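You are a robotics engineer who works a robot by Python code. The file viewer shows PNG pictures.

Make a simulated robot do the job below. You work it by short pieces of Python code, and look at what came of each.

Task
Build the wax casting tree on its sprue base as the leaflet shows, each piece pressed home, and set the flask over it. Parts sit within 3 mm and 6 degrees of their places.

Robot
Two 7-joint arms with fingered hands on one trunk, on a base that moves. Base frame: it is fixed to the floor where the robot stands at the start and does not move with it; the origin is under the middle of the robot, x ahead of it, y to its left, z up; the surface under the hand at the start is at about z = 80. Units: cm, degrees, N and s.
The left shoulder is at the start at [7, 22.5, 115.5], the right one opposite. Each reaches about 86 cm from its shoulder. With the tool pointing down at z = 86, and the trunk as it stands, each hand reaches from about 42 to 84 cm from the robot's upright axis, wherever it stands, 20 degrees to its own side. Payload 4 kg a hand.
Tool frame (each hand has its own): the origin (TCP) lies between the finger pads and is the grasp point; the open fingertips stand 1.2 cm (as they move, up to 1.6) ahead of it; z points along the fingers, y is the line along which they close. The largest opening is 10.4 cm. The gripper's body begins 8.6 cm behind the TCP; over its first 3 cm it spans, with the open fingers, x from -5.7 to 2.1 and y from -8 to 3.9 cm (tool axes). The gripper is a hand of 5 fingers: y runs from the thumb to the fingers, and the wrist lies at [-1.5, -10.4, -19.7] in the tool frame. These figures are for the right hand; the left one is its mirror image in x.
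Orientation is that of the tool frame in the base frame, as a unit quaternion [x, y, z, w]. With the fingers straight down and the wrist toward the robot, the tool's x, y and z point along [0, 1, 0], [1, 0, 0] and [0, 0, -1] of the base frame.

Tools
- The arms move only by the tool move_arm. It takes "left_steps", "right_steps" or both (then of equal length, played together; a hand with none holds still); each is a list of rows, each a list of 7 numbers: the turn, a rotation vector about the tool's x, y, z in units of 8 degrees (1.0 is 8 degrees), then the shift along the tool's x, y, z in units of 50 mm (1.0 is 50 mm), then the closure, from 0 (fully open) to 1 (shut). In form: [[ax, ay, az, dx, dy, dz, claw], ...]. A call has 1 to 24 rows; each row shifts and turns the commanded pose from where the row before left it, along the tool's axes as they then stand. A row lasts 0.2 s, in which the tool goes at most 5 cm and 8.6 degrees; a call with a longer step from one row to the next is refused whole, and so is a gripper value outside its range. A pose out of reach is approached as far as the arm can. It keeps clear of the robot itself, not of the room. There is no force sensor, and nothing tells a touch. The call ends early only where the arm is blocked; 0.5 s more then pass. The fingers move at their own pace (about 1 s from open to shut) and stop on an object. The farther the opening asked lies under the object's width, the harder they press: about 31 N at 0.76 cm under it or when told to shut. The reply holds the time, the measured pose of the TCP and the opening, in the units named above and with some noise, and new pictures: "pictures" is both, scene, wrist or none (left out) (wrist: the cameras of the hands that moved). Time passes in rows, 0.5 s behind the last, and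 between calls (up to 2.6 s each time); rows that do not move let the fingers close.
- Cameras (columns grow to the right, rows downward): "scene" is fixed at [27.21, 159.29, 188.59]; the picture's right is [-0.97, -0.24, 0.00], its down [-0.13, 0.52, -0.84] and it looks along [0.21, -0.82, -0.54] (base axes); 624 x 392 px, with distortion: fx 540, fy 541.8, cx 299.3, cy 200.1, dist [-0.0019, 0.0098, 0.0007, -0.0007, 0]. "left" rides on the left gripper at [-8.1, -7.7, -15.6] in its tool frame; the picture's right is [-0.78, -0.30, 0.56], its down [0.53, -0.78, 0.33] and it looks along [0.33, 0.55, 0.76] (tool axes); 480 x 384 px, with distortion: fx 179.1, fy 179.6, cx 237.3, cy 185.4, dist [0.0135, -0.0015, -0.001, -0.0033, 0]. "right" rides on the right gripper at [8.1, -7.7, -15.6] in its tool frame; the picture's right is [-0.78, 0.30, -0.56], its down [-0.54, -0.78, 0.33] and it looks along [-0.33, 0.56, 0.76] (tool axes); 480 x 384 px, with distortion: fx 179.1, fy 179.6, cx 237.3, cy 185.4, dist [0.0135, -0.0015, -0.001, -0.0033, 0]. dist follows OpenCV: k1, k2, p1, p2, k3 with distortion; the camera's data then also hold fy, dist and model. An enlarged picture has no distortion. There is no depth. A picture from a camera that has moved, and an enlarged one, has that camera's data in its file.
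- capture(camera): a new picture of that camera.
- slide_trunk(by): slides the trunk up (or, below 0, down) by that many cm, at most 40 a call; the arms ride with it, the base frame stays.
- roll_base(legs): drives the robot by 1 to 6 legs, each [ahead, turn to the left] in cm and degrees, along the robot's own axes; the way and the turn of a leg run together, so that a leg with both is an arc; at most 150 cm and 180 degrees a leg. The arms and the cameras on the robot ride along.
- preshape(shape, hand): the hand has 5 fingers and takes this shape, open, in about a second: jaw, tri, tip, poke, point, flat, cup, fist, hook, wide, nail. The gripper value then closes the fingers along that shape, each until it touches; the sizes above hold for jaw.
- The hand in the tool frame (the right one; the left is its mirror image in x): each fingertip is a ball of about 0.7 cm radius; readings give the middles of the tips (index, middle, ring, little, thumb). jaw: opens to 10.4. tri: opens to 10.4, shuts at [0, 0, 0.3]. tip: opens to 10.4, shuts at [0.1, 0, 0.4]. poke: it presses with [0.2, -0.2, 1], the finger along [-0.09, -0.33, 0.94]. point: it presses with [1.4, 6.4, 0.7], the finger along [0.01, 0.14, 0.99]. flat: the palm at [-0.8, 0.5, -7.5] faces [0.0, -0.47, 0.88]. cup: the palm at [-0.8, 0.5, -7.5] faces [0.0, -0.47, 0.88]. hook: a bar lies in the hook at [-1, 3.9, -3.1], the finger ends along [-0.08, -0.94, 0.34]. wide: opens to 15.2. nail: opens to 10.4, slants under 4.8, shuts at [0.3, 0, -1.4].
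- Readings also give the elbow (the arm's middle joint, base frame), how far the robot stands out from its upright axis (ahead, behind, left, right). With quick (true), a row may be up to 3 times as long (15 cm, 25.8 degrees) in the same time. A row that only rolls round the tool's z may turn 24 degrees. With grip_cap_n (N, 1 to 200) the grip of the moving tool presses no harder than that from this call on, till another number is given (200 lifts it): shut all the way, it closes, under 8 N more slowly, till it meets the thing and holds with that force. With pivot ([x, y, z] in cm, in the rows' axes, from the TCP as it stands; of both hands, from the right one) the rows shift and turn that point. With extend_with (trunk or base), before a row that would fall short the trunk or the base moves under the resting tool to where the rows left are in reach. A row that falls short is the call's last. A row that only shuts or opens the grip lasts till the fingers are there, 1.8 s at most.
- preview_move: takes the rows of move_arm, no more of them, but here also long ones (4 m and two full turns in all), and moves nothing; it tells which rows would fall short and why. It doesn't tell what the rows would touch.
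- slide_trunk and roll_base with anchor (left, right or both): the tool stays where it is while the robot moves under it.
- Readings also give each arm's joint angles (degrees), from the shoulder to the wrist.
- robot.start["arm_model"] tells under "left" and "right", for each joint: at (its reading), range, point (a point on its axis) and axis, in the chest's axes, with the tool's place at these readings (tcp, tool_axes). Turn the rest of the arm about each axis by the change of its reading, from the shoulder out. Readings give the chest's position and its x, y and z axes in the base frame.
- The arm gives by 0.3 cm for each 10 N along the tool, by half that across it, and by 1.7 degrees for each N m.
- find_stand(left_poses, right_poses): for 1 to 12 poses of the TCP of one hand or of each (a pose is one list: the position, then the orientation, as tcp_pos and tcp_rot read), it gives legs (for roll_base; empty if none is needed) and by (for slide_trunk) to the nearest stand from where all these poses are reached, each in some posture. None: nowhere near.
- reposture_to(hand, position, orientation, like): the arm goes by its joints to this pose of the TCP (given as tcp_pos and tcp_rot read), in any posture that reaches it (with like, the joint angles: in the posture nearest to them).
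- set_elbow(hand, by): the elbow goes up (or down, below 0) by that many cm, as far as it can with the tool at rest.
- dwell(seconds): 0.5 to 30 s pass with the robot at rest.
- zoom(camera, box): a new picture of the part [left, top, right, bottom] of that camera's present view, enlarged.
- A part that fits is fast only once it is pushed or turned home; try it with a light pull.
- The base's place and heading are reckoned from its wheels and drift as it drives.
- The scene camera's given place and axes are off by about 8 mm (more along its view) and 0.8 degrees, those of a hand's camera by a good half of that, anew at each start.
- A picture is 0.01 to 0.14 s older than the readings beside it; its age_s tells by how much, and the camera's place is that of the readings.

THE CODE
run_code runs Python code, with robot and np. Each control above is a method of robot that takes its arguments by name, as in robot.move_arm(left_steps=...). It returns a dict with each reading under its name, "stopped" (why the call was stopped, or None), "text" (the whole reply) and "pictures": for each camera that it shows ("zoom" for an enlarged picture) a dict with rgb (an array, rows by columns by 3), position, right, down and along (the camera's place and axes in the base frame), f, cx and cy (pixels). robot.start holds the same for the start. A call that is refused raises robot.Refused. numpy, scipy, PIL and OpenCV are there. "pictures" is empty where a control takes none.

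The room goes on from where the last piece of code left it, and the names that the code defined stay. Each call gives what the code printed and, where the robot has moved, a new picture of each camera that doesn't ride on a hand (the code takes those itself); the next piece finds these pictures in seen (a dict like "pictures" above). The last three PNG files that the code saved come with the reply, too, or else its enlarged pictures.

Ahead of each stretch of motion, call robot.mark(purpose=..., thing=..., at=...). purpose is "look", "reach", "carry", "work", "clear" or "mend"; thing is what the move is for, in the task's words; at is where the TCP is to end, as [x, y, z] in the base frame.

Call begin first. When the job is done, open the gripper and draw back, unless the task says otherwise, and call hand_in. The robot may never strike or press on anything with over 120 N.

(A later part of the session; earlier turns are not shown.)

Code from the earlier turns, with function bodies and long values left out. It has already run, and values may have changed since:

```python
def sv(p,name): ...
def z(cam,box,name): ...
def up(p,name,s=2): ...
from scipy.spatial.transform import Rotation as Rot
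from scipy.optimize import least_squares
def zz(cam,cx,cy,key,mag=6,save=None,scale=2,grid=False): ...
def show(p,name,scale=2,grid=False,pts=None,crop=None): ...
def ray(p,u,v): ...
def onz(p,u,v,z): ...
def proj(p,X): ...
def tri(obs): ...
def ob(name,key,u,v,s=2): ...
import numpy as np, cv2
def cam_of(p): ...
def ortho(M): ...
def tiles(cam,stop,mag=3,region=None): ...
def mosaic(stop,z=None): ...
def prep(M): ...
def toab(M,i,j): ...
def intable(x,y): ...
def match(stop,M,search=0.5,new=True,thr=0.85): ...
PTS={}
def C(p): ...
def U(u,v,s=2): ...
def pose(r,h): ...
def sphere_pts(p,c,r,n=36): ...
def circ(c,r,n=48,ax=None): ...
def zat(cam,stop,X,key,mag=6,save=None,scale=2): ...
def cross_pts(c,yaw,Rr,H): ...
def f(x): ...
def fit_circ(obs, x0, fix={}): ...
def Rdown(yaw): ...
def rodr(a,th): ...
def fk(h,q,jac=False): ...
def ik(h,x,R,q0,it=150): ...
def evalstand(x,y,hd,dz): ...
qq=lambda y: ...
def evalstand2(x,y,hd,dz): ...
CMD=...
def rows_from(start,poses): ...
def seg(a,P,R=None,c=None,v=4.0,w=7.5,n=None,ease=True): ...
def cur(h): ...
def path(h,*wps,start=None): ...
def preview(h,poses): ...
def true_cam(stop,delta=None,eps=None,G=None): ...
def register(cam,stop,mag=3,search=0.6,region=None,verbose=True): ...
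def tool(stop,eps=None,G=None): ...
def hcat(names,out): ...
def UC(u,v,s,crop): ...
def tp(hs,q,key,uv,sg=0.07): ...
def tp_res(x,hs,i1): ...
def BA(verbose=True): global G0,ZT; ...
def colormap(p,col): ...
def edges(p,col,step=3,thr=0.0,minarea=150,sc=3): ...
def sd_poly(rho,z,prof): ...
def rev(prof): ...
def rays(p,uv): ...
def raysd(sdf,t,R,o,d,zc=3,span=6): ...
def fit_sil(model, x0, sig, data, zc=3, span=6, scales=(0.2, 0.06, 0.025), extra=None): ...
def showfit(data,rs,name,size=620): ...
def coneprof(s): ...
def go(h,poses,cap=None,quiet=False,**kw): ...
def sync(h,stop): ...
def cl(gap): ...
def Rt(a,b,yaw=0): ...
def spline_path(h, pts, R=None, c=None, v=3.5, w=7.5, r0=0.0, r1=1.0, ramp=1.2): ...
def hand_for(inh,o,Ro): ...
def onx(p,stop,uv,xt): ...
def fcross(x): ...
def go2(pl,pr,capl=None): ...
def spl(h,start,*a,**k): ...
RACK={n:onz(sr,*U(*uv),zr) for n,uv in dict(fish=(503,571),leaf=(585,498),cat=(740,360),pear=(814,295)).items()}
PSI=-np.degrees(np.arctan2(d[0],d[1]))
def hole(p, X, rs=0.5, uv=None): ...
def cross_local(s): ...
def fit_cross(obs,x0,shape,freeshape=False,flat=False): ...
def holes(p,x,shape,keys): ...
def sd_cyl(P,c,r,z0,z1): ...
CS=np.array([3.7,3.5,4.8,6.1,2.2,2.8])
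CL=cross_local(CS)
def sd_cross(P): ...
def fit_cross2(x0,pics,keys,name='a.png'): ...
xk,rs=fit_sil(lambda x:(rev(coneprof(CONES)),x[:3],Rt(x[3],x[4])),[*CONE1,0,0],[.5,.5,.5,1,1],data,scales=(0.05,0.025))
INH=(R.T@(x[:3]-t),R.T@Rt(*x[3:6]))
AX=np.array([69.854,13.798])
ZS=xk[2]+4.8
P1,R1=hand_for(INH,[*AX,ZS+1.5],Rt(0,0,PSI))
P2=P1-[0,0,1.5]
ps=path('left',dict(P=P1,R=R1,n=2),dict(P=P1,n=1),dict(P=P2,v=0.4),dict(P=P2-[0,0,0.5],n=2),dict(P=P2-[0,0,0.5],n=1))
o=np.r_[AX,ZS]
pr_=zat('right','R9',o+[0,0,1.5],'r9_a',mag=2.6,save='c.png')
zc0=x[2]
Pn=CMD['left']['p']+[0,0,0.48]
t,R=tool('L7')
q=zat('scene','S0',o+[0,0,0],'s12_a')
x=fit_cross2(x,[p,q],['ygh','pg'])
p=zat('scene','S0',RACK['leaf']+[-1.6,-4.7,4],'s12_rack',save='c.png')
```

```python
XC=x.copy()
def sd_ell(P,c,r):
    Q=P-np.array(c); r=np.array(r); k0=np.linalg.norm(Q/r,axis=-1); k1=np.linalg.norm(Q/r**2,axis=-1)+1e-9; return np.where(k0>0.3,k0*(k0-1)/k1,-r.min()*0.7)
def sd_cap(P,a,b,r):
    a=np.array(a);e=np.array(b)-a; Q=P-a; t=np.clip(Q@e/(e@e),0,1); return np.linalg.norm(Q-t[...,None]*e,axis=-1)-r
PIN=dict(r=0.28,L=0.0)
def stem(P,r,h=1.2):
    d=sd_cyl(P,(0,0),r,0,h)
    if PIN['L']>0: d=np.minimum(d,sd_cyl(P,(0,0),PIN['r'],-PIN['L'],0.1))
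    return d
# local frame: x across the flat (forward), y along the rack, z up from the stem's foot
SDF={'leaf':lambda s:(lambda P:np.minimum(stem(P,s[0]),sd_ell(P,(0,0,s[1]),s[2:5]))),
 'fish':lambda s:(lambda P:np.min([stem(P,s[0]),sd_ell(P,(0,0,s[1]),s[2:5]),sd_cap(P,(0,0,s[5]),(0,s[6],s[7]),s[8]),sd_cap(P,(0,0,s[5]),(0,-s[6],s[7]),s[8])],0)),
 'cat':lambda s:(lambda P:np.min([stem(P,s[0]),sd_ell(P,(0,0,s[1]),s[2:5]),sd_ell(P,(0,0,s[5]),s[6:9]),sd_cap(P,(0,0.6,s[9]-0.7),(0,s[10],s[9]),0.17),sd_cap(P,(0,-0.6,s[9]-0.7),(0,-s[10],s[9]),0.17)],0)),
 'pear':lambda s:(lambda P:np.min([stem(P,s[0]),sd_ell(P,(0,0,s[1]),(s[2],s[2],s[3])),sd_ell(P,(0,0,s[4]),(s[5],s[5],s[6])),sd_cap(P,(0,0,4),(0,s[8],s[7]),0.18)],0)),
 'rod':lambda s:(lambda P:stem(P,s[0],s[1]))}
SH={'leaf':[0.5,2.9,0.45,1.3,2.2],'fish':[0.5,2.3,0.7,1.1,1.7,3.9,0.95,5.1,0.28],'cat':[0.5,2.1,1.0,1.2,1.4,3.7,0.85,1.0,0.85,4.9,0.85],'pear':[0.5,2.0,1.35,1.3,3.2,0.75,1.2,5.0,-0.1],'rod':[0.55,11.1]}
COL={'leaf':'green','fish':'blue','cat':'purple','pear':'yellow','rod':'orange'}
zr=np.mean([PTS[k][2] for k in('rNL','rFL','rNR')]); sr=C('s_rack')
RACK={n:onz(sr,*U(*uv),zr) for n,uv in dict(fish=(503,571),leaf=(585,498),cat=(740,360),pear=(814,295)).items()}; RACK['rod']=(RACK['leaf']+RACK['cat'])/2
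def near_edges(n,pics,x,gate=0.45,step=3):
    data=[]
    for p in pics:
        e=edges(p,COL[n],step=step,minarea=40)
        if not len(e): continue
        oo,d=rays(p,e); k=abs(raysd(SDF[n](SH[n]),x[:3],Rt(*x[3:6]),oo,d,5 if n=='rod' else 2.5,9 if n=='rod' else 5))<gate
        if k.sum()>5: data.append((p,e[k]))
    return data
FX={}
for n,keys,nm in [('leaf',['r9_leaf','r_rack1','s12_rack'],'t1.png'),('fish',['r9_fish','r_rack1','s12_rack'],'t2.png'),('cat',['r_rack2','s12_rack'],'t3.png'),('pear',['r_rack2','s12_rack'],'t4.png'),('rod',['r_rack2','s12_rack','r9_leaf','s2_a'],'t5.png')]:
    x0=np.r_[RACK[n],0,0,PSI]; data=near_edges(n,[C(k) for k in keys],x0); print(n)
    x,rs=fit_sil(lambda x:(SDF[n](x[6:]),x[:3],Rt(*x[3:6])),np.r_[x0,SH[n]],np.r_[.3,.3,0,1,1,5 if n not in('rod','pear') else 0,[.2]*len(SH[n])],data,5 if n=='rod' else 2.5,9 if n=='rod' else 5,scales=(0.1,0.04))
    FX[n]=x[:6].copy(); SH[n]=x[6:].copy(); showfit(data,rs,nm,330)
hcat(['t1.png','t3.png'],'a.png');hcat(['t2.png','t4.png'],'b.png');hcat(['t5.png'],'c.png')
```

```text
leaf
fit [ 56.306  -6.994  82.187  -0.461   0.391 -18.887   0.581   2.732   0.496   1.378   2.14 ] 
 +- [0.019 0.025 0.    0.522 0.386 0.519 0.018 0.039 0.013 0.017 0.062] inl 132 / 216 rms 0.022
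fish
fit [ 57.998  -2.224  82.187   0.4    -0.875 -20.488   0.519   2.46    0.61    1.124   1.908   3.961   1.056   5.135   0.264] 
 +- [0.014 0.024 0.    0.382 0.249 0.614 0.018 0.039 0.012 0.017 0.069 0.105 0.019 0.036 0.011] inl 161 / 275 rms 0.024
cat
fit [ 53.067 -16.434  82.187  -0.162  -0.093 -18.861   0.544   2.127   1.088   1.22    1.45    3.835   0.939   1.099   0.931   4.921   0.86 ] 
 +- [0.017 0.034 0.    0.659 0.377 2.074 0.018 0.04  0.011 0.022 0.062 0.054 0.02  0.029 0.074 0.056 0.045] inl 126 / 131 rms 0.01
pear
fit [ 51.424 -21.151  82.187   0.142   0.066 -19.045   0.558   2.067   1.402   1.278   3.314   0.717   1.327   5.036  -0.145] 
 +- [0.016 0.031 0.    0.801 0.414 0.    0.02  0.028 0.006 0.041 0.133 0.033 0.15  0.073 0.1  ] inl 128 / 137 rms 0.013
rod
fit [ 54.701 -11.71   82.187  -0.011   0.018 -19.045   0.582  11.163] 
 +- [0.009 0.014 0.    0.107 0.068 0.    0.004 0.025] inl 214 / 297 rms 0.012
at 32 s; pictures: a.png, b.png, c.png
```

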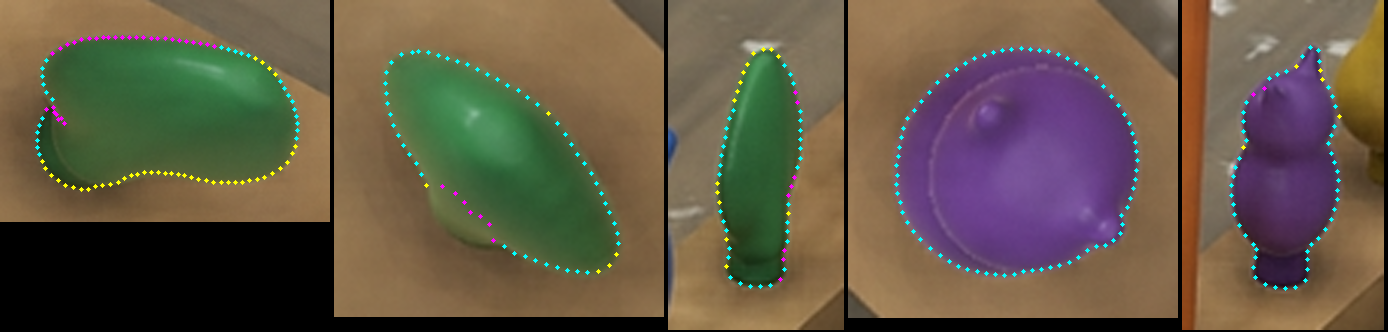

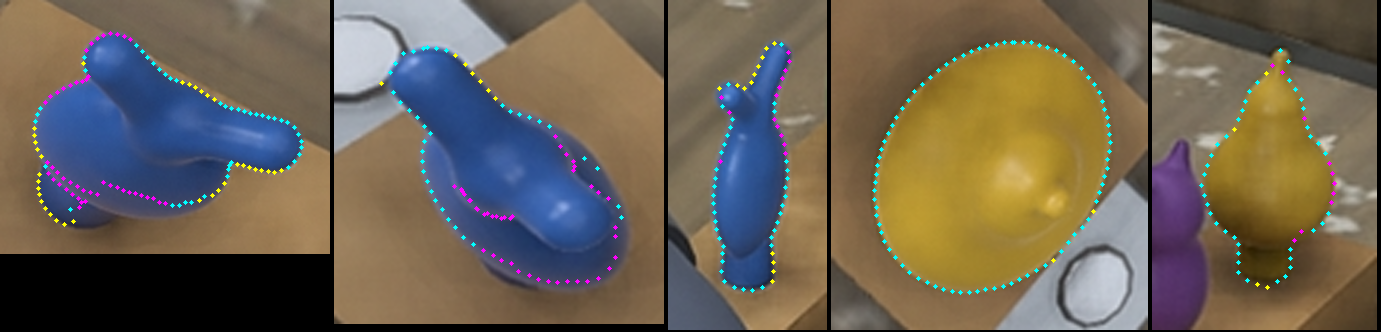

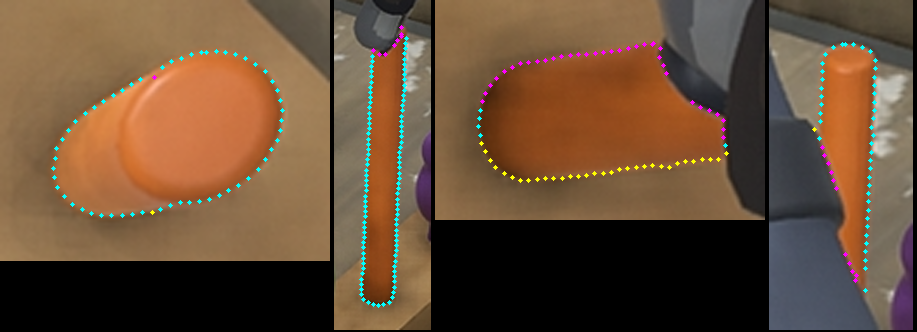

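```python
def colormap(p,col):
    f=cv2.GaussianBlur(np.asarray(p['rgb']).astype(np.float32),(0,0),0.7); r,g,b=f[...,0],f[...,1],f[...,2]; s=r+g+b+30
    return {'red':(r-1.45*g-0.1*b)/s,'orange':(r-1.5*g)/s,'green':(g-1.08*np.maximum(r,b)-2)/s,'blue':(b-1.38*r-4)/s,'purple':(np.minimum(r,b)-1.3*g)/s,'yellow':(g-2.1*b)/s}[col]
def Rlean(yaw,lean):
    R=Rdown(yaw); return R@rodr([0,1,0],np.radians(-lean))
print(Rlean(0,18)[:,2])  # fingers must point to the right (-y)
assert Rlean(0,18)[1,2]<0
robot.mark(purpose="clear",thing="red wax cross with four posts",at=[51,38,96])
Pn=CMD['left']['p']-[0,0,0.22]
r=go('left',path('left',dict(P=Pn,c=cl(3.0),n=1),dict(P=Pn,n=2)),quiet=True); print(r['left_finger_gap'])
r=go('left',path('left',dict(P=Pn+[0,0,1],n=1),dict(P=Pn+[0,0,5.8],v=2.4)),quiet=True); print(r['left_finger_gap'],r['left_tcp_pos'])
robot.mark(purpose="reach",thing="green wax leaf",at=[float(FX['leaf'][0]),float(FX['leaf'][1]),85.3])
Rg=Rlean(PSI,18); G=FX['leaf'][:3]+[0,0,2.75]-Rg@[0,0,0.38]
pl=spline_path('left',[Pn+[-2,3,7.5],[51,38,96]],R=Rdown(-35),r0=0.1)
pr=path('right',dict(P=G+[0,0,10.3],R=Rlean(PSI,12),n=2),dict(P=G+[0,0,8.5],R=Rg,n=1),dict(P=G+[0,0,4.0],v=1.6,c=cl(2.6)))
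pr=[cur('right')]*(len(pl)-len(pr))+pr
r=go2(pl,pr)
M=register('left','L8',search=0.6); sync('left','L8'); M=register('right','R10',search=0.6); sync('right','R10')
p=zat('right','R10',FX['leaf'][:3]+[0,0,4],'r10_leaf',mag=3,save='a.png'); q=zat('scene','S0',FX['leaf'][:3]+[0,0,7],'s13_rack',save='b.png'); pl_=zat('left','L8',XC[:3]+[0,0,2],'l8_tree',mag=4,save='c.png')
```

```text
[ 0.    -0.309 -0.951]
2.99
2.97 [69.46, 13.65, 94.59]
every row is in reach
left fingertips at the last pose, as n
left tcp [50.92 37.83 96.05] err [-0.08 -0.17  0.05] rot err [ 0.004 -0.256 -0.076] gap 2.97 [[-0.86, 2.21, 0.44], [0.88, 2.2, 0.36], [2.56, -0.72, -5.5], [3.52, -0.9, -6.14], [0.05, -2.31, 0.26]] [11.1, 101.1, -16.7, 132.3, 90.1, -41.5, 6.7] [18.36, 63.09, 121.76]
right tcp [56.54 -7.06 89.2 ] err [ 0.195 -0.177 -0.098] rot err [-0.224  0.071  0.   ] gap 2.63 [[0.8, 1.93, 0.48], [-0.94, 2.07, 0.42], [-2.52, -0.68, -5.56], [-3.64, -0.78, -6.22], [-0.05, -2.11, 0.29]] [97.2, 27.6, -111.7, 120.0, -122.7, 99.9, -73.3] [47.08, -28.53, 118.75]
ZT 80.067 +- 0.045 G [ 0.068  0.141 -0.163] 152 features; peg [69.861 13.778 82.618]
L8 64 med 0.22 [ 0.05   0.01  -0.07  -0.089  0.041  0.039]
matched (64, 0) (64, 2)
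seen tool [50.952 37.801 96.004] minus cmd [-0.048 -0.199  0.004] rot [-0.056 -0.44  -0.252]
ZT 80.057 +- 0.043 G [ 0.068  0.132 -0.162] 152 features; peg [69.865 13.769 82.608]
R10 64 med 0.23 [ 0.027 -0.008 -0.148 -0.046  0.083 -0.148]
matched (64, 0) (64, 0)
seen tool [56.411 -6.919 89.208] minus cmd [ 0.066 -0.036 -0.09 ] rot [-0.261 -0.017 -0.037]
at 36 s; pictures: scene, a.png, b.png, c.png
```

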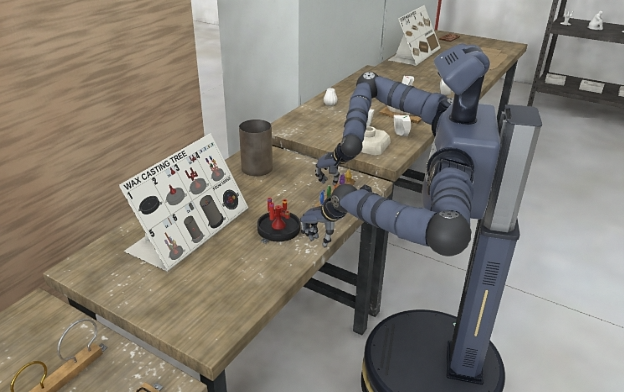

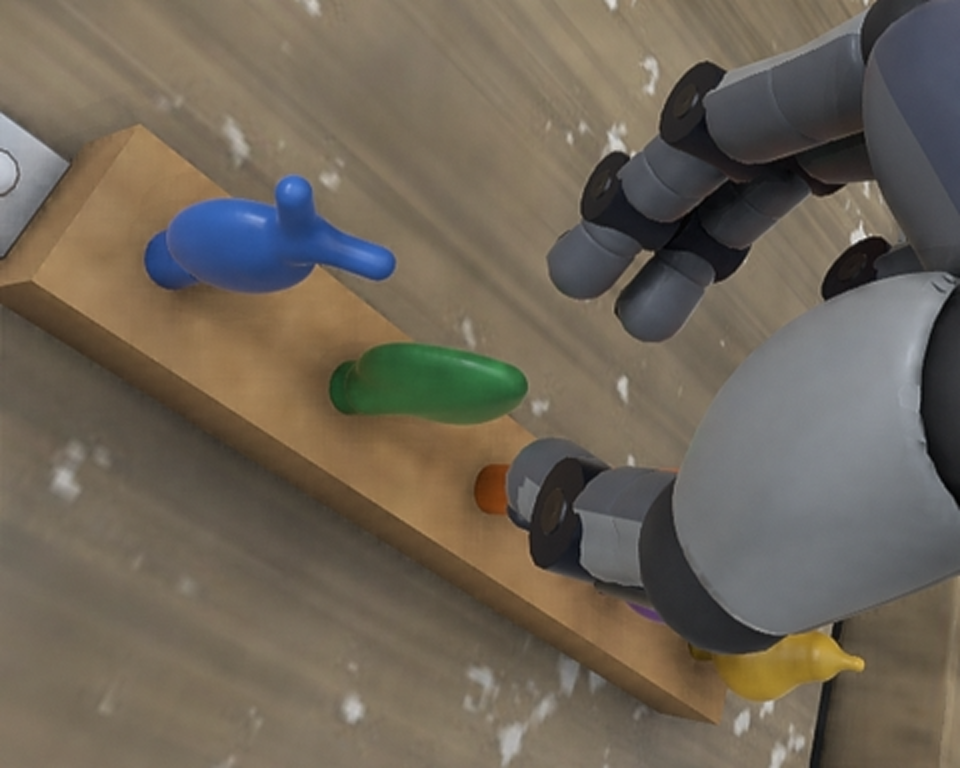

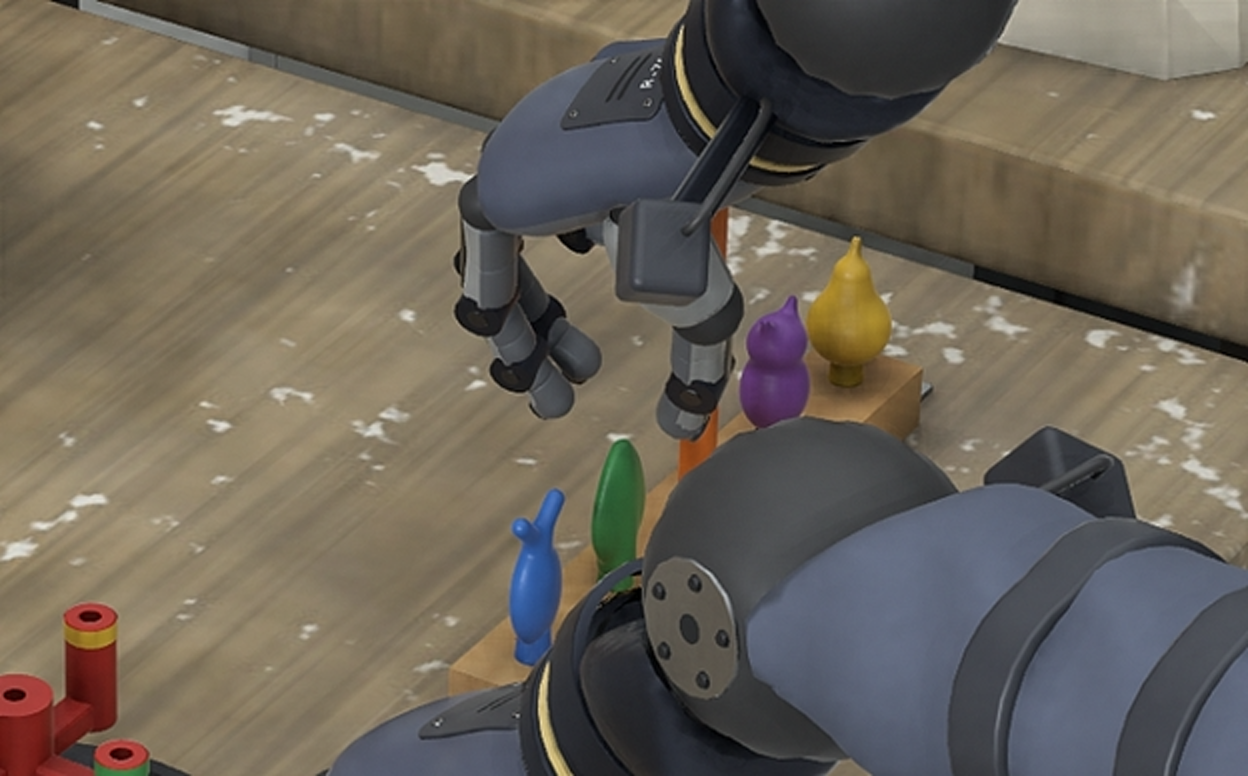

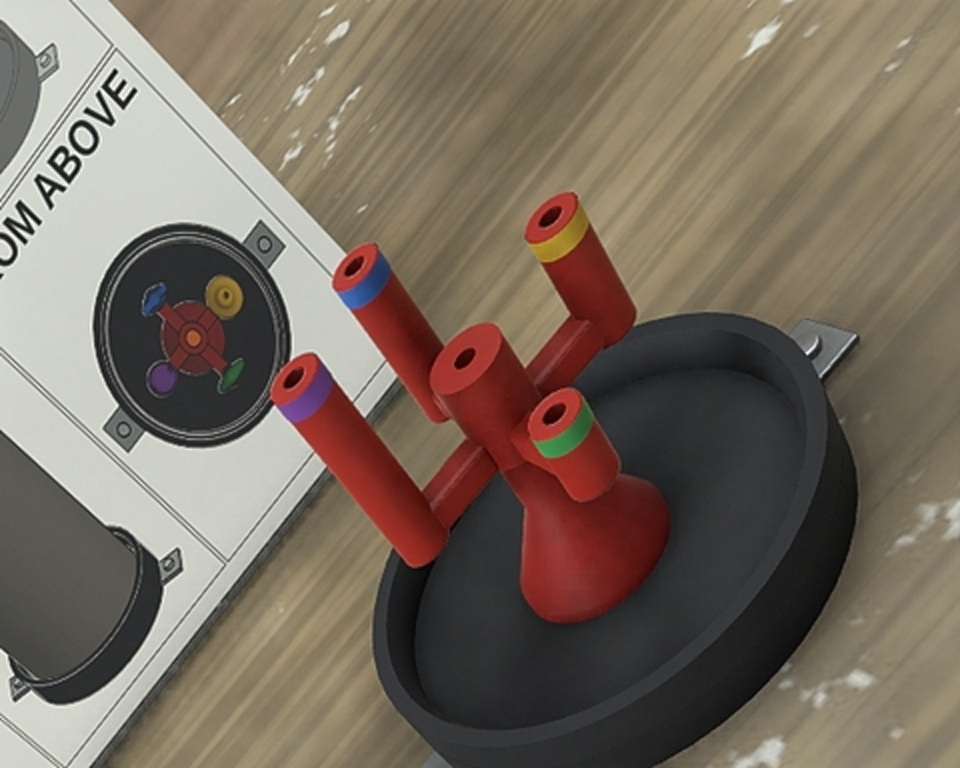

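```python
qt=zat('scene','S0',XC[:3]+[0,0,2],'s13_tree')
XC=fit_cross2(XC,[pl_,qt],['ybpgh','ybpgh'],'c.png')
for n,keys,nm in [('leaf',['r10_leaf','r_rack1','s12_rack'],'t1.png'),('fish',['r10_leaf','r_rack1','s12_rack'],'t2.png')]:
    data=near_edges(n,[C(k) for k in keys],FX[n]); print(n)
    x,rs=fit_sil(lambda x:(SDF[n](x[6:]),x[:3],Rt(*x[3:6])),np.r_[FX[n],SH[n]],np.r_[.3,.3,0,1,1,5,[.2]*len(SH[n])],data,2.5,5,scales=(0.1,0.04))
    FX[n]=x[:6].copy(); SH[n]=x[6:].copy(); showfit(data,rs,nm,300)
hcat(['t1.png','t2.png'],'b.png')
G=FX['leaf'][:3]+[0,0,2.75]-Rg@[0,0,0.38]
ps=path('right',dict(P=G+[0,0,2.8],R=Rg,n=1),dict(P=G,v=1.0),dict(P=G,n=1),dict(P=G,c=1.0,n=1))
r=go('right',ps,cap=15)
M=register('right','R11',search=0.5); t,R=tool('R11'); print(t)
p=zat('right','R11',FX['leaf'][:3]+[0,0,2.2],'r11_leaf',mag=4,save='a.png')
```

```text
fit [ 69.85   13.77   86.271  -0.004   0.097 -20.678] 
 +- [0.01  0.012 0.009 0.109 0.114 0.093] inl 273 / 408 rms 0.018
fit [ 69.849  13.77   86.271  -0.02    0.111 -20.682] 
 +- [0.01  0.012 0.009 0.108 0.113 0.094] inl 273 / 409 rms 0.018
hole res [0.008 0.009 0.004 0.006 0.004 0.005 0.006 0.005 0.006 0.006]
leaf
fit [ 56.322  -6.993  82.187  -0.516   0.252 -18.695   0.573   2.695   0.493   1.388   2.284] 
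 +- [0.016 0.026 0.    0.531 0.332 0.508 0.013 0.04  0.013 0.019 0.058] inl 166 / 193 rms 0.02
fish
fit [ 57.976  -2.228  82.187   0.282  -0.05  -18.8     0.546   2.379   0.635   1.128   1.836   4.113   0.994   5.143   0.29 ] 
 +- [0.011 0.018 0.    0.359 0.196 0.559 0.013 0.029 0.01  0.015 0.061 0.086 0.019 0.026 0.007] inl 226 / 236 rms 0.014
t 39.0 tcp [56.48 -7.07 85.15] err [ 0.12  -0.188 -0.148] rot err [-0.224  0.071  0.   ] gap 0.26 
 tips [[0.87, 0.77, 0.52], [-0.92, 0.84, 0.47], [-2.45, -0.67, -5.7], [-3.59, -0.76, -6.31], [-0.06, -1.17, 0.32]] 
 q [93.1, 26.4, -114.9, 118.0, -127.4, 97.8, -71.1] elbow [47.29, -27.84, 116.17] chest [10.1, 8.12, 115.49]
ZT 80.048 +- 0.042 G [ 0.07   0.122 -0.157] 152 features; peg [69.87  13.761 82.6  ]
R11 55 med 0.22 [ 0.003  0.048 -0.137 -0.021  0.085 -0.013]
matched (55, 0) (55, 0)
[56.37  -6.901 85.309]
at 39 s; pictures: scene, c.png, b.png, a.png
```

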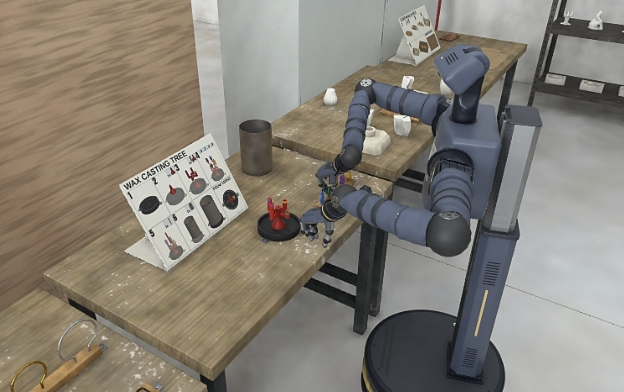

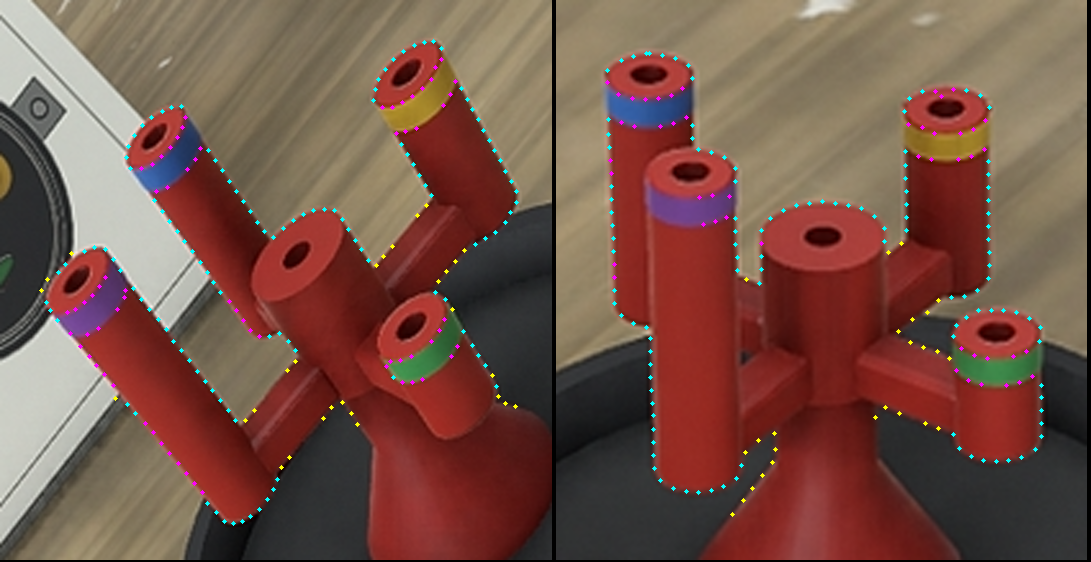

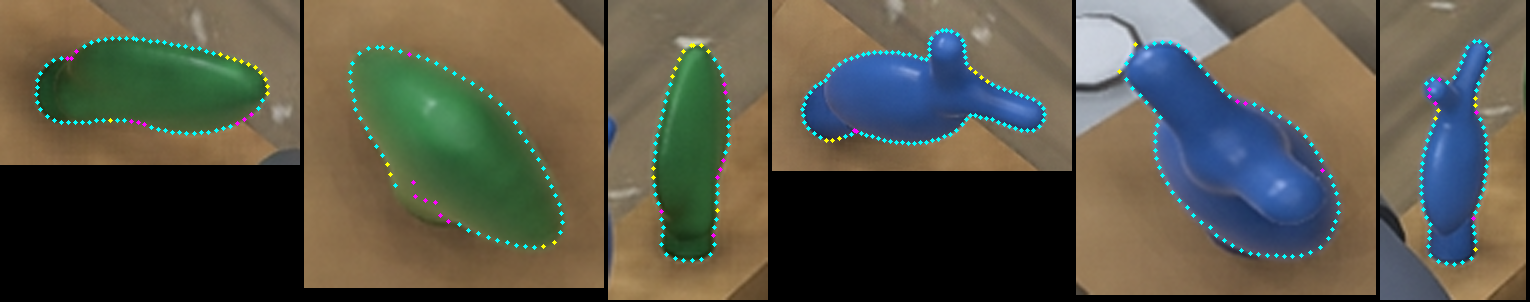

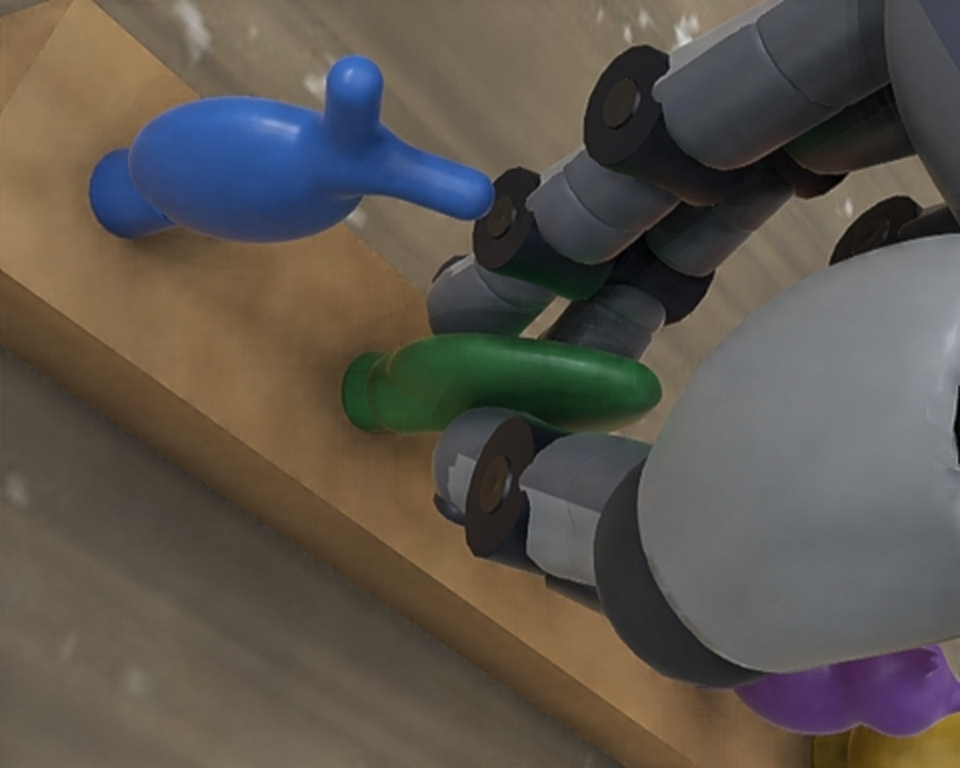

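```python
def fitfig(n,pics,x0,name='a.png',sig=(.5,.5,.5,5,5,8),gate=0.6):
    x=np.array(x0,float); sig=np.array(sig,float)
    if n in('rod','pear'): sig[5]=0
    for g in (gate,0.25):
        data=near_edges(n,pics,x,g)
        x,rs=fit_sil(lambda x:(SDF[n](SH[n]),x[:3],Rt(*x[3:6])),x,sig,data,5 if n=='rod' else 2.2,9 if n=='rod' else 5,scales=(0.2,0.08,0.04) if g>0.3 else (0.03,))
    showfit(data,rs,name,520); return x
def x_of(o,Ro):
    yaw=np.degrees(np.arctan2(Ro[1,0],Ro[0,0])); rv=np.degrees(Rot.from_matrix(Ro@rodr([0,0,1],np.radians(-yaw))).as_rotvec()); return np.r_[o,rv[0],rv[1],yaw]
def post(k): return XC[:3]+Rt(*XC[3:6])@CL[k]
x=fitfig('leaf',[p],FX['leaf'],sig=(.1,.1,.05,3,3,5)); INH=(R.T@(x[:3]-t),R.T@Rt(*x[3:6])); print(INH[0])
YF=PSI-0.6
P1,R1=hand_for(INH,post('g')+[0,0,2.2],Rt(0,0,YF)); print(P1)
CMD['right']['p']=t.copy()
ps=path('right',dict(P=t+[0,0,0.5],n=1),dict(P=t+[0,0,1.5],n=1))
ps+=spl('right',ps[-1],[t+[0,0,6],[61,3,95.5],[P1[0],P1[1],95.5],P1],R=R1,r0=0.2,r1=0.9); print(len(ps),preview('right',ps)[:30])
robot.mark(purpose="carry",thing="green wax leaf",at=[float(P1[0]),float(P1[1]),float(P1[2]-2.2)])
r=go('right',ps)
NS=[20]
def look(n,o,mid=1.0,mr=3.5,ml=6,files=('a.png','b.png','c.png'),left=True):
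    NS[0]+=1; k=NS[0]; out=[]
    register('right',f'R{k}',search=0.6,verbose=False)
    if left: register('left',f'L{k}',search=0.5,verbose=False)
    t,R=tool(f'R{k}'); o=t+R@INH[0] if o is None else o
    out.append(zat('right',f'R{k}',o+[0,0,mid],f'r{k}_{n}',mag=mr,save=files[0])); out.append(zat('scene','S0',o+[0,0,mid],f's{k}_{n}'))
    if files[1]: show(out[-1],files[1],4,crop=(190,70,430,320))
    if left: out.append(zat('left',f'L{k}',o+[0,0,mid],f'l{k}_{n}',mag=ml,save=files[2]))
    print('tool',t,'cmd',CMD['right']['p'],'diff',t-CMD['right']['p'],'peg',PTS['peg']); return out,t,R,f'R{k}'
pics,t,R,st=look('leaf',None,mid=0.5)
```

```text
fit [ 56.269  -7.015  82.199   1.631   0.776 -10.242] 
 +- [0.017 0.046 0.04  0.653 0.278 0.81 ] inl 85 / 162 rms 0.021
fit [ 56.265  -7.008  82.203   1.786   0.833 -10.001] 
 +- [0.017 0.044 0.041 0.62  0.298 0.908] inl 86 / 116 rms 0.022
[ 0.844 -0.071  2.993]
[66.485 15.268 93.78 ]
13 every row is in reach
right fi
t 42.0 tcp [66.51 15.   93.57] err [ 0.025 -0.268 -0.21 ] rot err [-0.265  0.491  0.091] gap 0.21 
 tips [[0.87, 0.77, 0.52], [-0.79, 0.81, 0.35], [-2.59, -0.39, -6.54], [-3.73, -0.46, -7.16], [-0.07, -1.14, 0.36]] 
 q [91.0, -16.0, -98.5, 57.4, -120.0, 107.3, -88.9] elbow [48.15, -3.69, 115.97] chest [10.12, 8.0, 115.67]
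matched (68, 0) (68, 2)
matched (63, 0) (63, 0)
tool [66.395 15.175 93.638] cmd [66.485 15.268 93.78 ] diff [-0.09  -0.093 -0.142] peg [69.87  13.762 82.609]
at 42 s; pictures: scene, a.png, b.png, c.png
```

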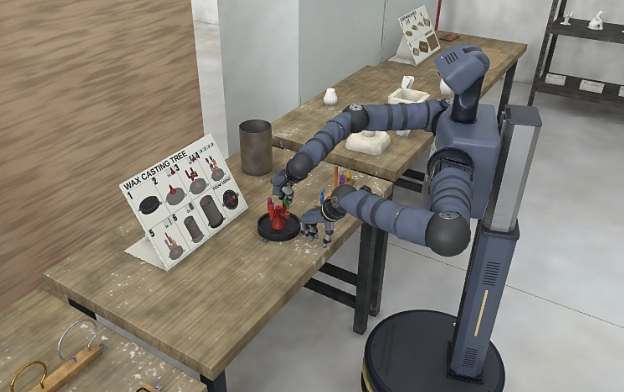

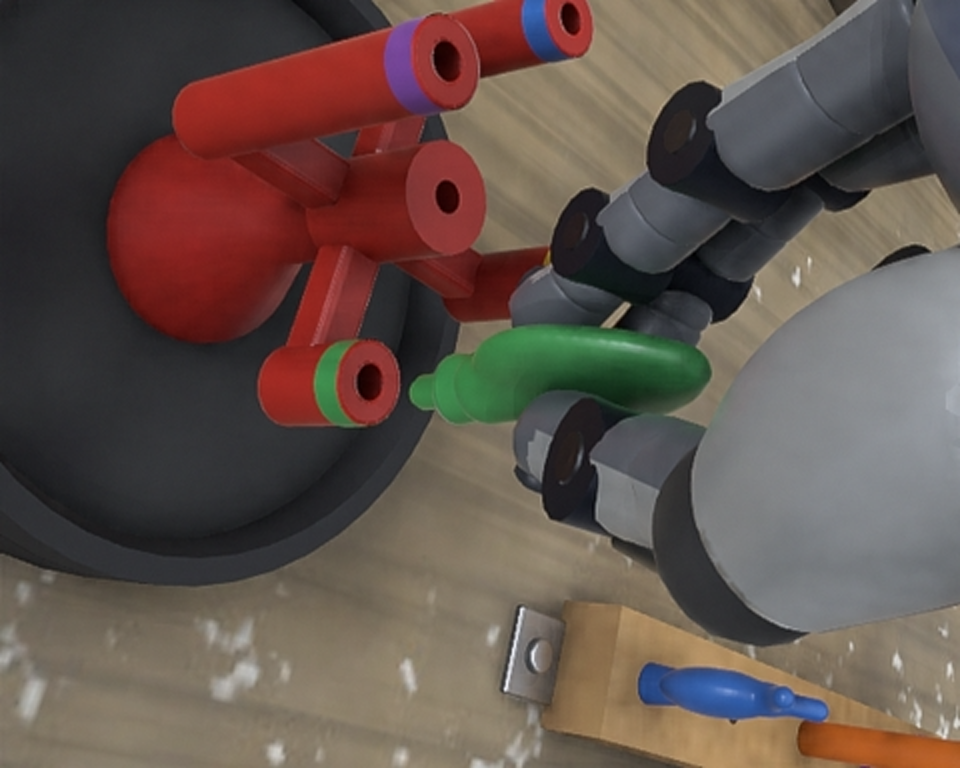

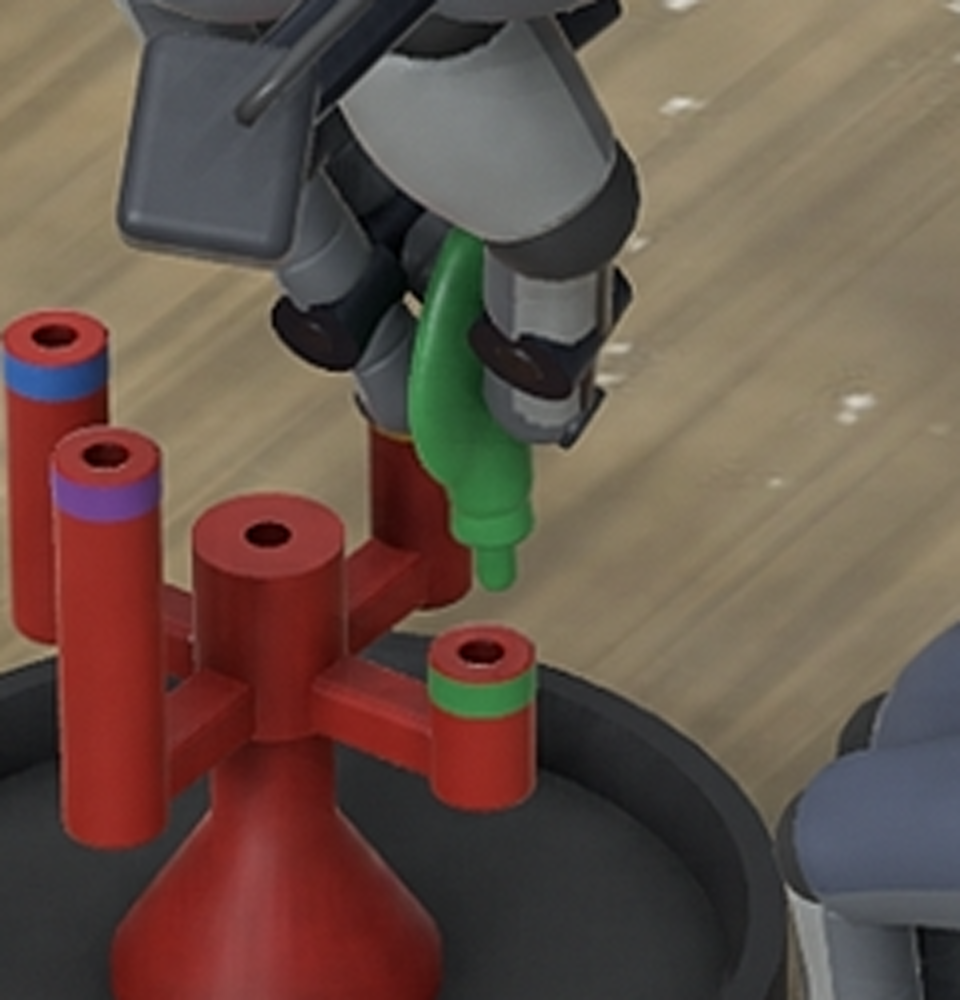

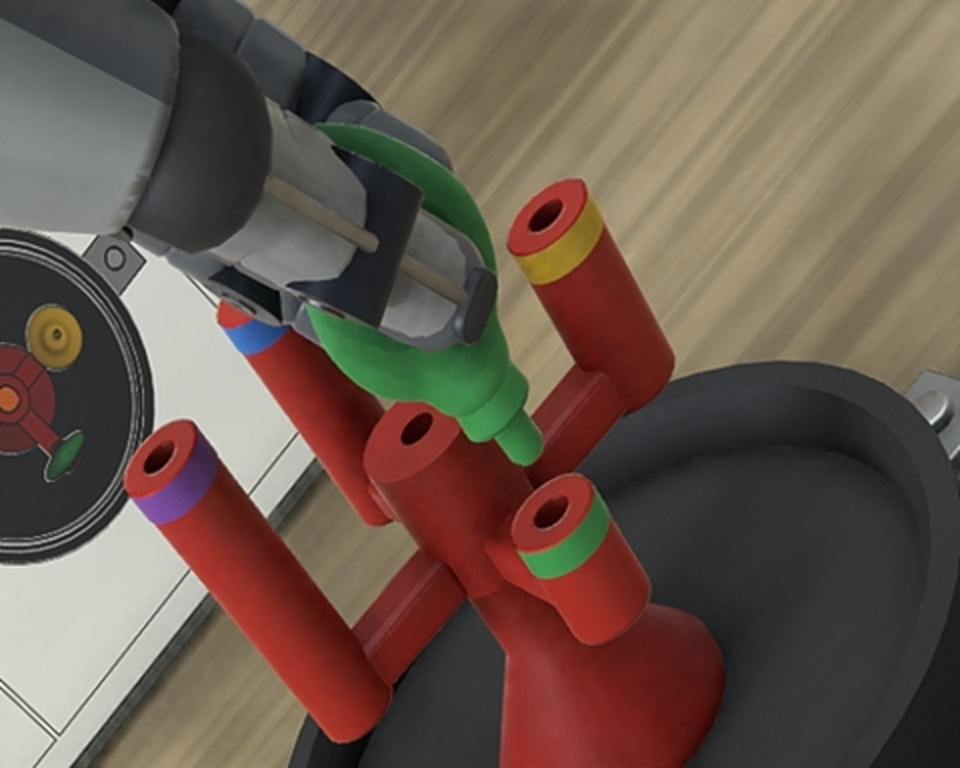

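```python
def stem(P,r,h=1.2):
    d=sd_cyl(P,(0,0),r,0,h)
    if PIN['L']>0: d=np.minimum(d,sd_cyl(P,(0,0),PIN['r']-0.1,-PIN['L']+0.1,0.1)-0.1)
    return d
PIN.update(r=0.27,L=1.0)
x=x_of(t+R@INH[0],R@INH[1]); x=fitfig('leaf',pics,x)
def mod(y):
    PIN.update(r=y[6],L=y[7]); return SDF['leaf'](y[8:]),y[:3],Rt(*y[3:6])
data=near_edges('leaf',pics,x,0.2)
y,rs=fit_sil(mod,np.r_[x,0.27,1.0,SH['leaf']],[.3,.3,.3,3,3,5,.05,.3,.02,.02,.01,.02,.03],data,2.2,5,scales=(0.05,0.03)); mod(y); showfit(data,rs,'a.png',560); x=y[:6]
obs=[(pp,holes(pp,XC,CS,k)) for pp,k in zip(pics,['pgh','bpgh','ypgh'])]
XC,_=fit_cross(obs,XC,CS); Hh=tri([(pp,*h['g']) for pp,h in obs]); print('hole',Hh,post('g'))
tip=x[:3]+Rt(*x[3:6])@[0,0,-PIN['L']]; print('tip',tip,'offset',tip-post('g'))
```

```text
fit [ 66.233  14.999  90.575  -4.449   2.754 -23.474] 
 +- [0.01  0.015 0.017 0.306 0.229 0.8  ] inl 186 / 312 rms 0.025
fit [ 66.235  14.992  90.567  -4.82    2.445 -24.766] 
 +- [0.011 0.016 0.018 0.321 0.25  0.842] inl 180 / 275 rms 0.023
fit [ 66.233  15.009  90.565  -4.368   2.434 -24.879   0.296   0.931   0.577   2.694   0.492   1.389   2.283] 
 +- [0.011 0.016 0.024 0.4   0.255 0.948 0.013 0.042 0.009 0.018 0.01  0.012 0.023] inl 183 / 270 rms 0.022
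cross [ 69.86   13.752  86.262  -0.038   0.078 -20.777   3.7     3.5     4.8     6.1     2.2     2.8  ] 
 +- [0.012 0.015 0.01  0.123 0.139 0.131] max res 0.018
hole (array([66.401, 15.073, 88.47 ]), [0.009, 0.013, 0.022]) [66.403 15.066 88.466]
tip [66.194 14.938 89.637] offset [-0.21  -0.128  1.171]
at 42 s; pictures: a.png
```

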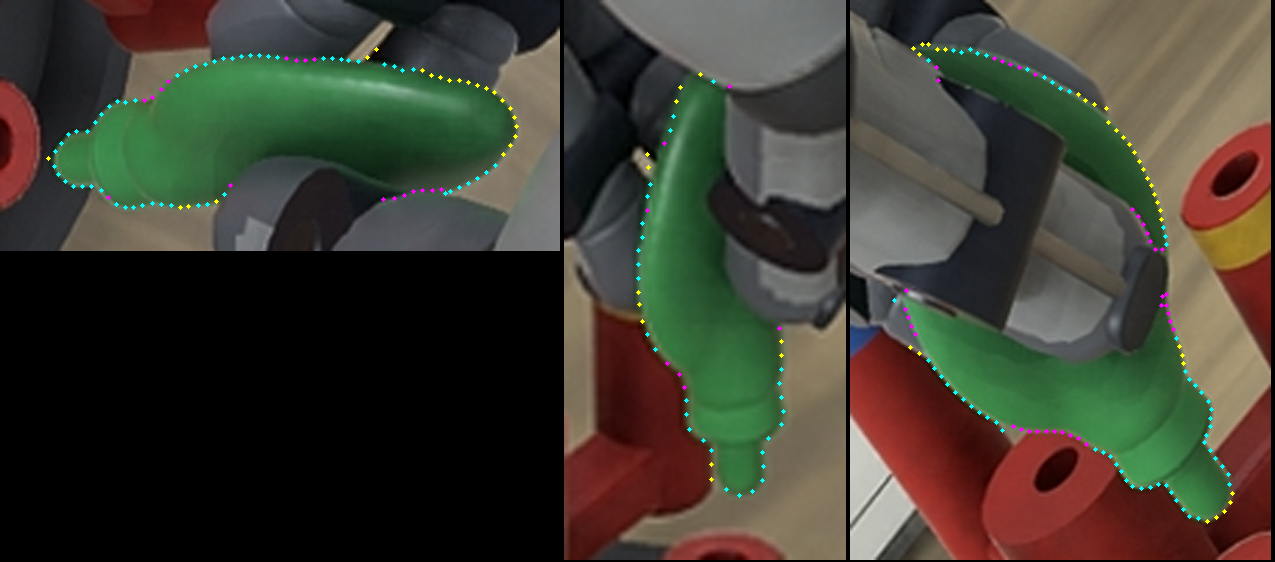

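```python
from scipy.interpolate import CubicSpline
KZ=np.array([0.3,0.7,1.1,1.6,2.2,2.8,3.4,4.0,4.5,5.0,5.5])
def leafsdf(s):
    b2=CubicSpline(KZ,s[2:13]); al=CubicSpline(KZ[[0,1,2,3,5,7,10]],s[13:20])
    def f(P):
        zc=np.clip(P[...,2],0.3,5.5); B=b2(zc); A=np.maximum(al(zc),0.15); x,y=P[...,0],P[...,1]
        Gv=x*x/A**2+y*y-B; gz=-b2(zc,1)-2*x*x/A**3*al(zc,1)
        d=Gv/np.sqrt((2*x/A**2)**2+4*y*y+gz**2+0.05); d=np.maximum(d,np.maximum(0.3-P[...,2],P[...,2]-5.5))
        return np.minimum(d,stem(P,s[0],s[1]))
    return f
s0=np.r_[0.57,0.5,np.maximum(1.39**2*(1-((KZ-2.7)/2.3)**2),[0.2,0.4,0,0,0,0,0,0,0,-9,-9]),[1,0.9,0.6,0.42,0.36,0.36,0.36]]
dA=near_edges('leaf',[C(k) for k in ['r10_leaf','r_rack1','s12_rack']],FX['leaf'],0.3); dB=near_edges('leaf',pics,x,0.3)
rA=[rays(*d) for d in dA]; rB=[rays(*d) for d in dB]
def fj(y):
    PIN.update(L=0); f=leafsdf(y[14:]); a=[raysd(f,y[:3],Rt(*y[3:6]),o_,d_,2.4,4) for o_,d_ in rA]
    PIN.update(r=y[12],L=y[13]); b=[raysd(f,y[6:9],Rt(*y[9:12]),o_,d_,2.2,4) for o_,d_ in rB]; return a+b
y0=np.r_[FX['leaf'][:3],0,0,PSI,x,0.29,1.0,s0]; sg=np.r_[.1,.1,.01,.4,.4,.7,.3,.3,.3,5,5,8,.05,.2,.05,.2,[.3]*11,[.12]*7]
y=y0.copy()
for sc in (0.1,0.05,0.025):
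    for it in range(4):
        r_=np.concatenate(fj(y)); w=1/(1+(r_/sc)**2)/0.03
        J=np.stack([(np.concatenate(fj(y+np.eye(len(y))[k]*2e-3))-r_)/2e-3 for k in range(len(y))],1)*w[:,None]
        Hm=J.T@J+np.diag(1/sg**2); y=y-np.linalg.solve(Hm,J.T@(r_*w)+(y-y0)/sg**2)
sd=np.sqrt(np.diag(np.linalg.inv(Hm))); print(y[:6],'\n',y[6:14],'+-',sd[6:14],'\n',y[14:]); rs=fj(y)
showfit(dA,rs[:3],'a.png',500); showfit(dB,rs[3:],'b.png',560)
SDF['leaf']=leafsdf; SH['leaf']=y[14:].copy(); x=y[6:12].copy()
tip=x[:3]+Rt(*x[3:6])@[0,0,-PIN['L']]; print('tip',tip,'offset',tip-post('g'))
```

```text
[ 56.34   -6.987  82.194  -0.128   0.104 -18.928] 
 [ 66.235  15.002  90.551  -3.515   2.25  -25.977   0.298   0.911] +- [0.007 0.009 0.015 0.21  0.148 0.547 0.008 0.026] 
 [ 0.573  0.5   -0.042  0.438  0.665  1.368  1.946  2.066  1.692  1.12   0.593  0.198 -0.644  0.969  0.871  0.512  0.381  0.311  0.409  0.546]
tip [66.199 14.946 89.643] offset [-0.204 -0.12   1.177]
at 42 s; pictures: a.png, b.png
```

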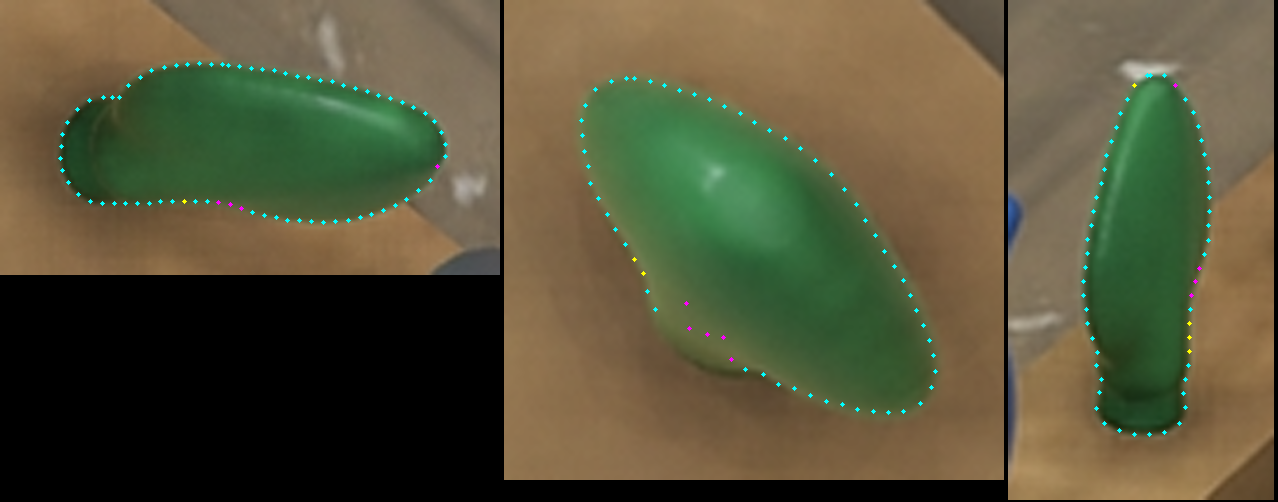

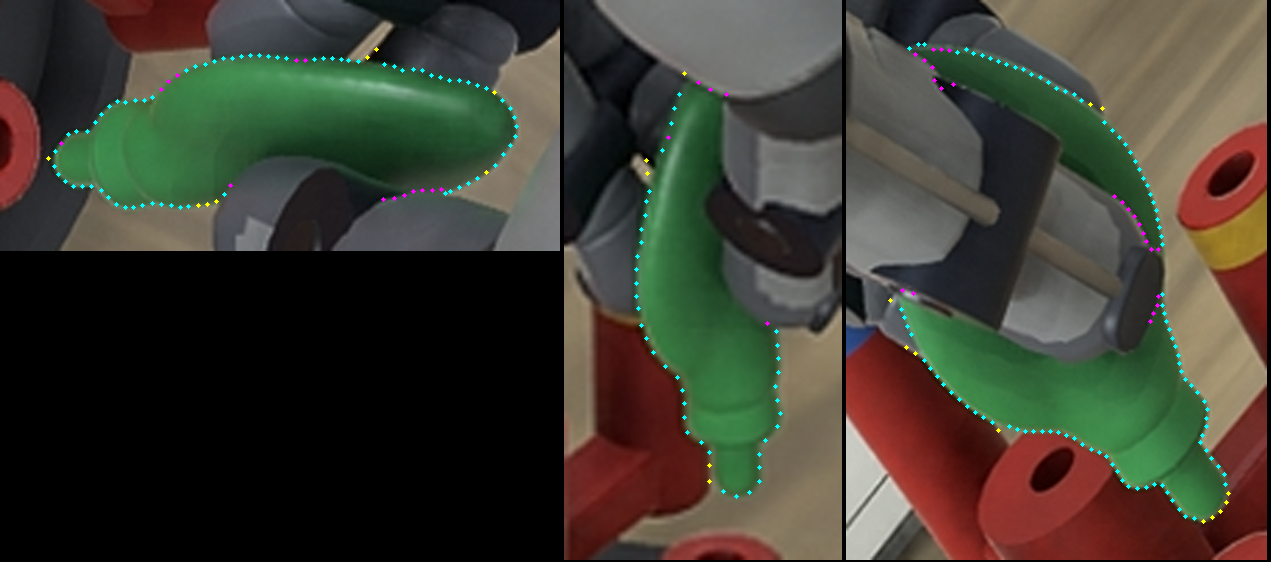

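```python
YF=-19.8
def aim(n,k,x,t,R,h):
    global INH
    INH=(R.T@(x[:3]-t),R.T@Rt(*x[3:6])); CMD['right']['p']=t.copy(); CMD['right']['R']=R.copy()
    return hand_for(INH,post(k)+[0,0,h],Rt(0,0,YF if n not in('rod','pear') else x[5]))
def measure(n,k,pics,t,R,hk,name='a.png'):
    global XC
    x=fitfig(n,pics,x_of(t+R@INH[0],R@INH[1]),name)
    obs=[(pp,holes(pp,XC,CS,kk)) for pp,kk in zip(pics,hk) if kk]
    if obs:
        def f(d): return np.concatenate([np.cross(post(j)+d-ray(pp,*uv)[0],ray(pp,*uv)[1]) for pp,hs in obs for j,uv in hs.items()]+[d*0.3])
        s=least_squares(f,np.zeros(3),loss='soft_l1',f_scale=0.02); XC=XC+np.r_[s.x,0,0,0]; print('tree shift',s.x,'max res',round(abs(s.fun).max(),3))
    tip=x[:3]+Rt(*x[3:6])@[0,0,-PIN['L']]; print('foot-post',x[:3]-post(k),'tip-post',tip-post(k),'tilt',x[3:5],'yaw',round(x[5],1)); return x
P1,R1=aim('leaf','g',x,t,R,1.2)
ps=path('right',dict(P=P1,R=R1,n=3)); print(preview('right',ps)[:30])
r=go('right',ps)
pics,t,R,st=look('leaf',None,mid=0.5,files=(None,'b.png','c.png'))
x=measure('leaf','g',pics,t,R,['ph','bph','yp'])
```

```text
every row is in reach
right fi
t 43.0 tcp [66.67 14.98 92.86] err [ 0.226 -0.074  0.099] rot err [ 0.111 -0.298 -0.241] gap 0.21 
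 tips [[0.87, 0.77, 0.52], [-0.79, 0.81, 0.35], [-2.59, -0.39, -6.54], [-3.73, -0.46, -7.16], [-0.07, -1.14, 0.36]] 
 q [90.9, -10.8, -98.5, 67.2, -122.1, 102.5, -86.8] elbow [49.22, -6.58, 115.79] chest [10.11, 8.01, 115.66]
matched (70, 0) (70, 0)
matched (64, 0) (64, 0)
tool [66.51  15.171 92.908] cmd [66.444 15.054 92.761] diff [0.066 0.117 0.147] peg [69.864 13.768 82.623]
fit [ 66.467  15.215  89.817   0.313   0.133 -19.437] 
 +- [0.01  0.014 0.015 0.294 0.176 0.589] inl 223 / 382 rms 0.016
fit [ 66.467  15.216  89.818   0.311   0.128 -19.5  ] 
 +- [0.01  0.015 0.016 0.309 0.187 0.629] inl 223 / 248 rms 0.016
tree shift [0.002 0.004 0.013] max res 0.019
foot-post [0.062 0.146 1.34 ] tip-post [0.06  0.151 0.429] tilt [0.311 0.128] yaw -19.5
at 43 s; pictures: scene, b.png, c.png, a.png
```

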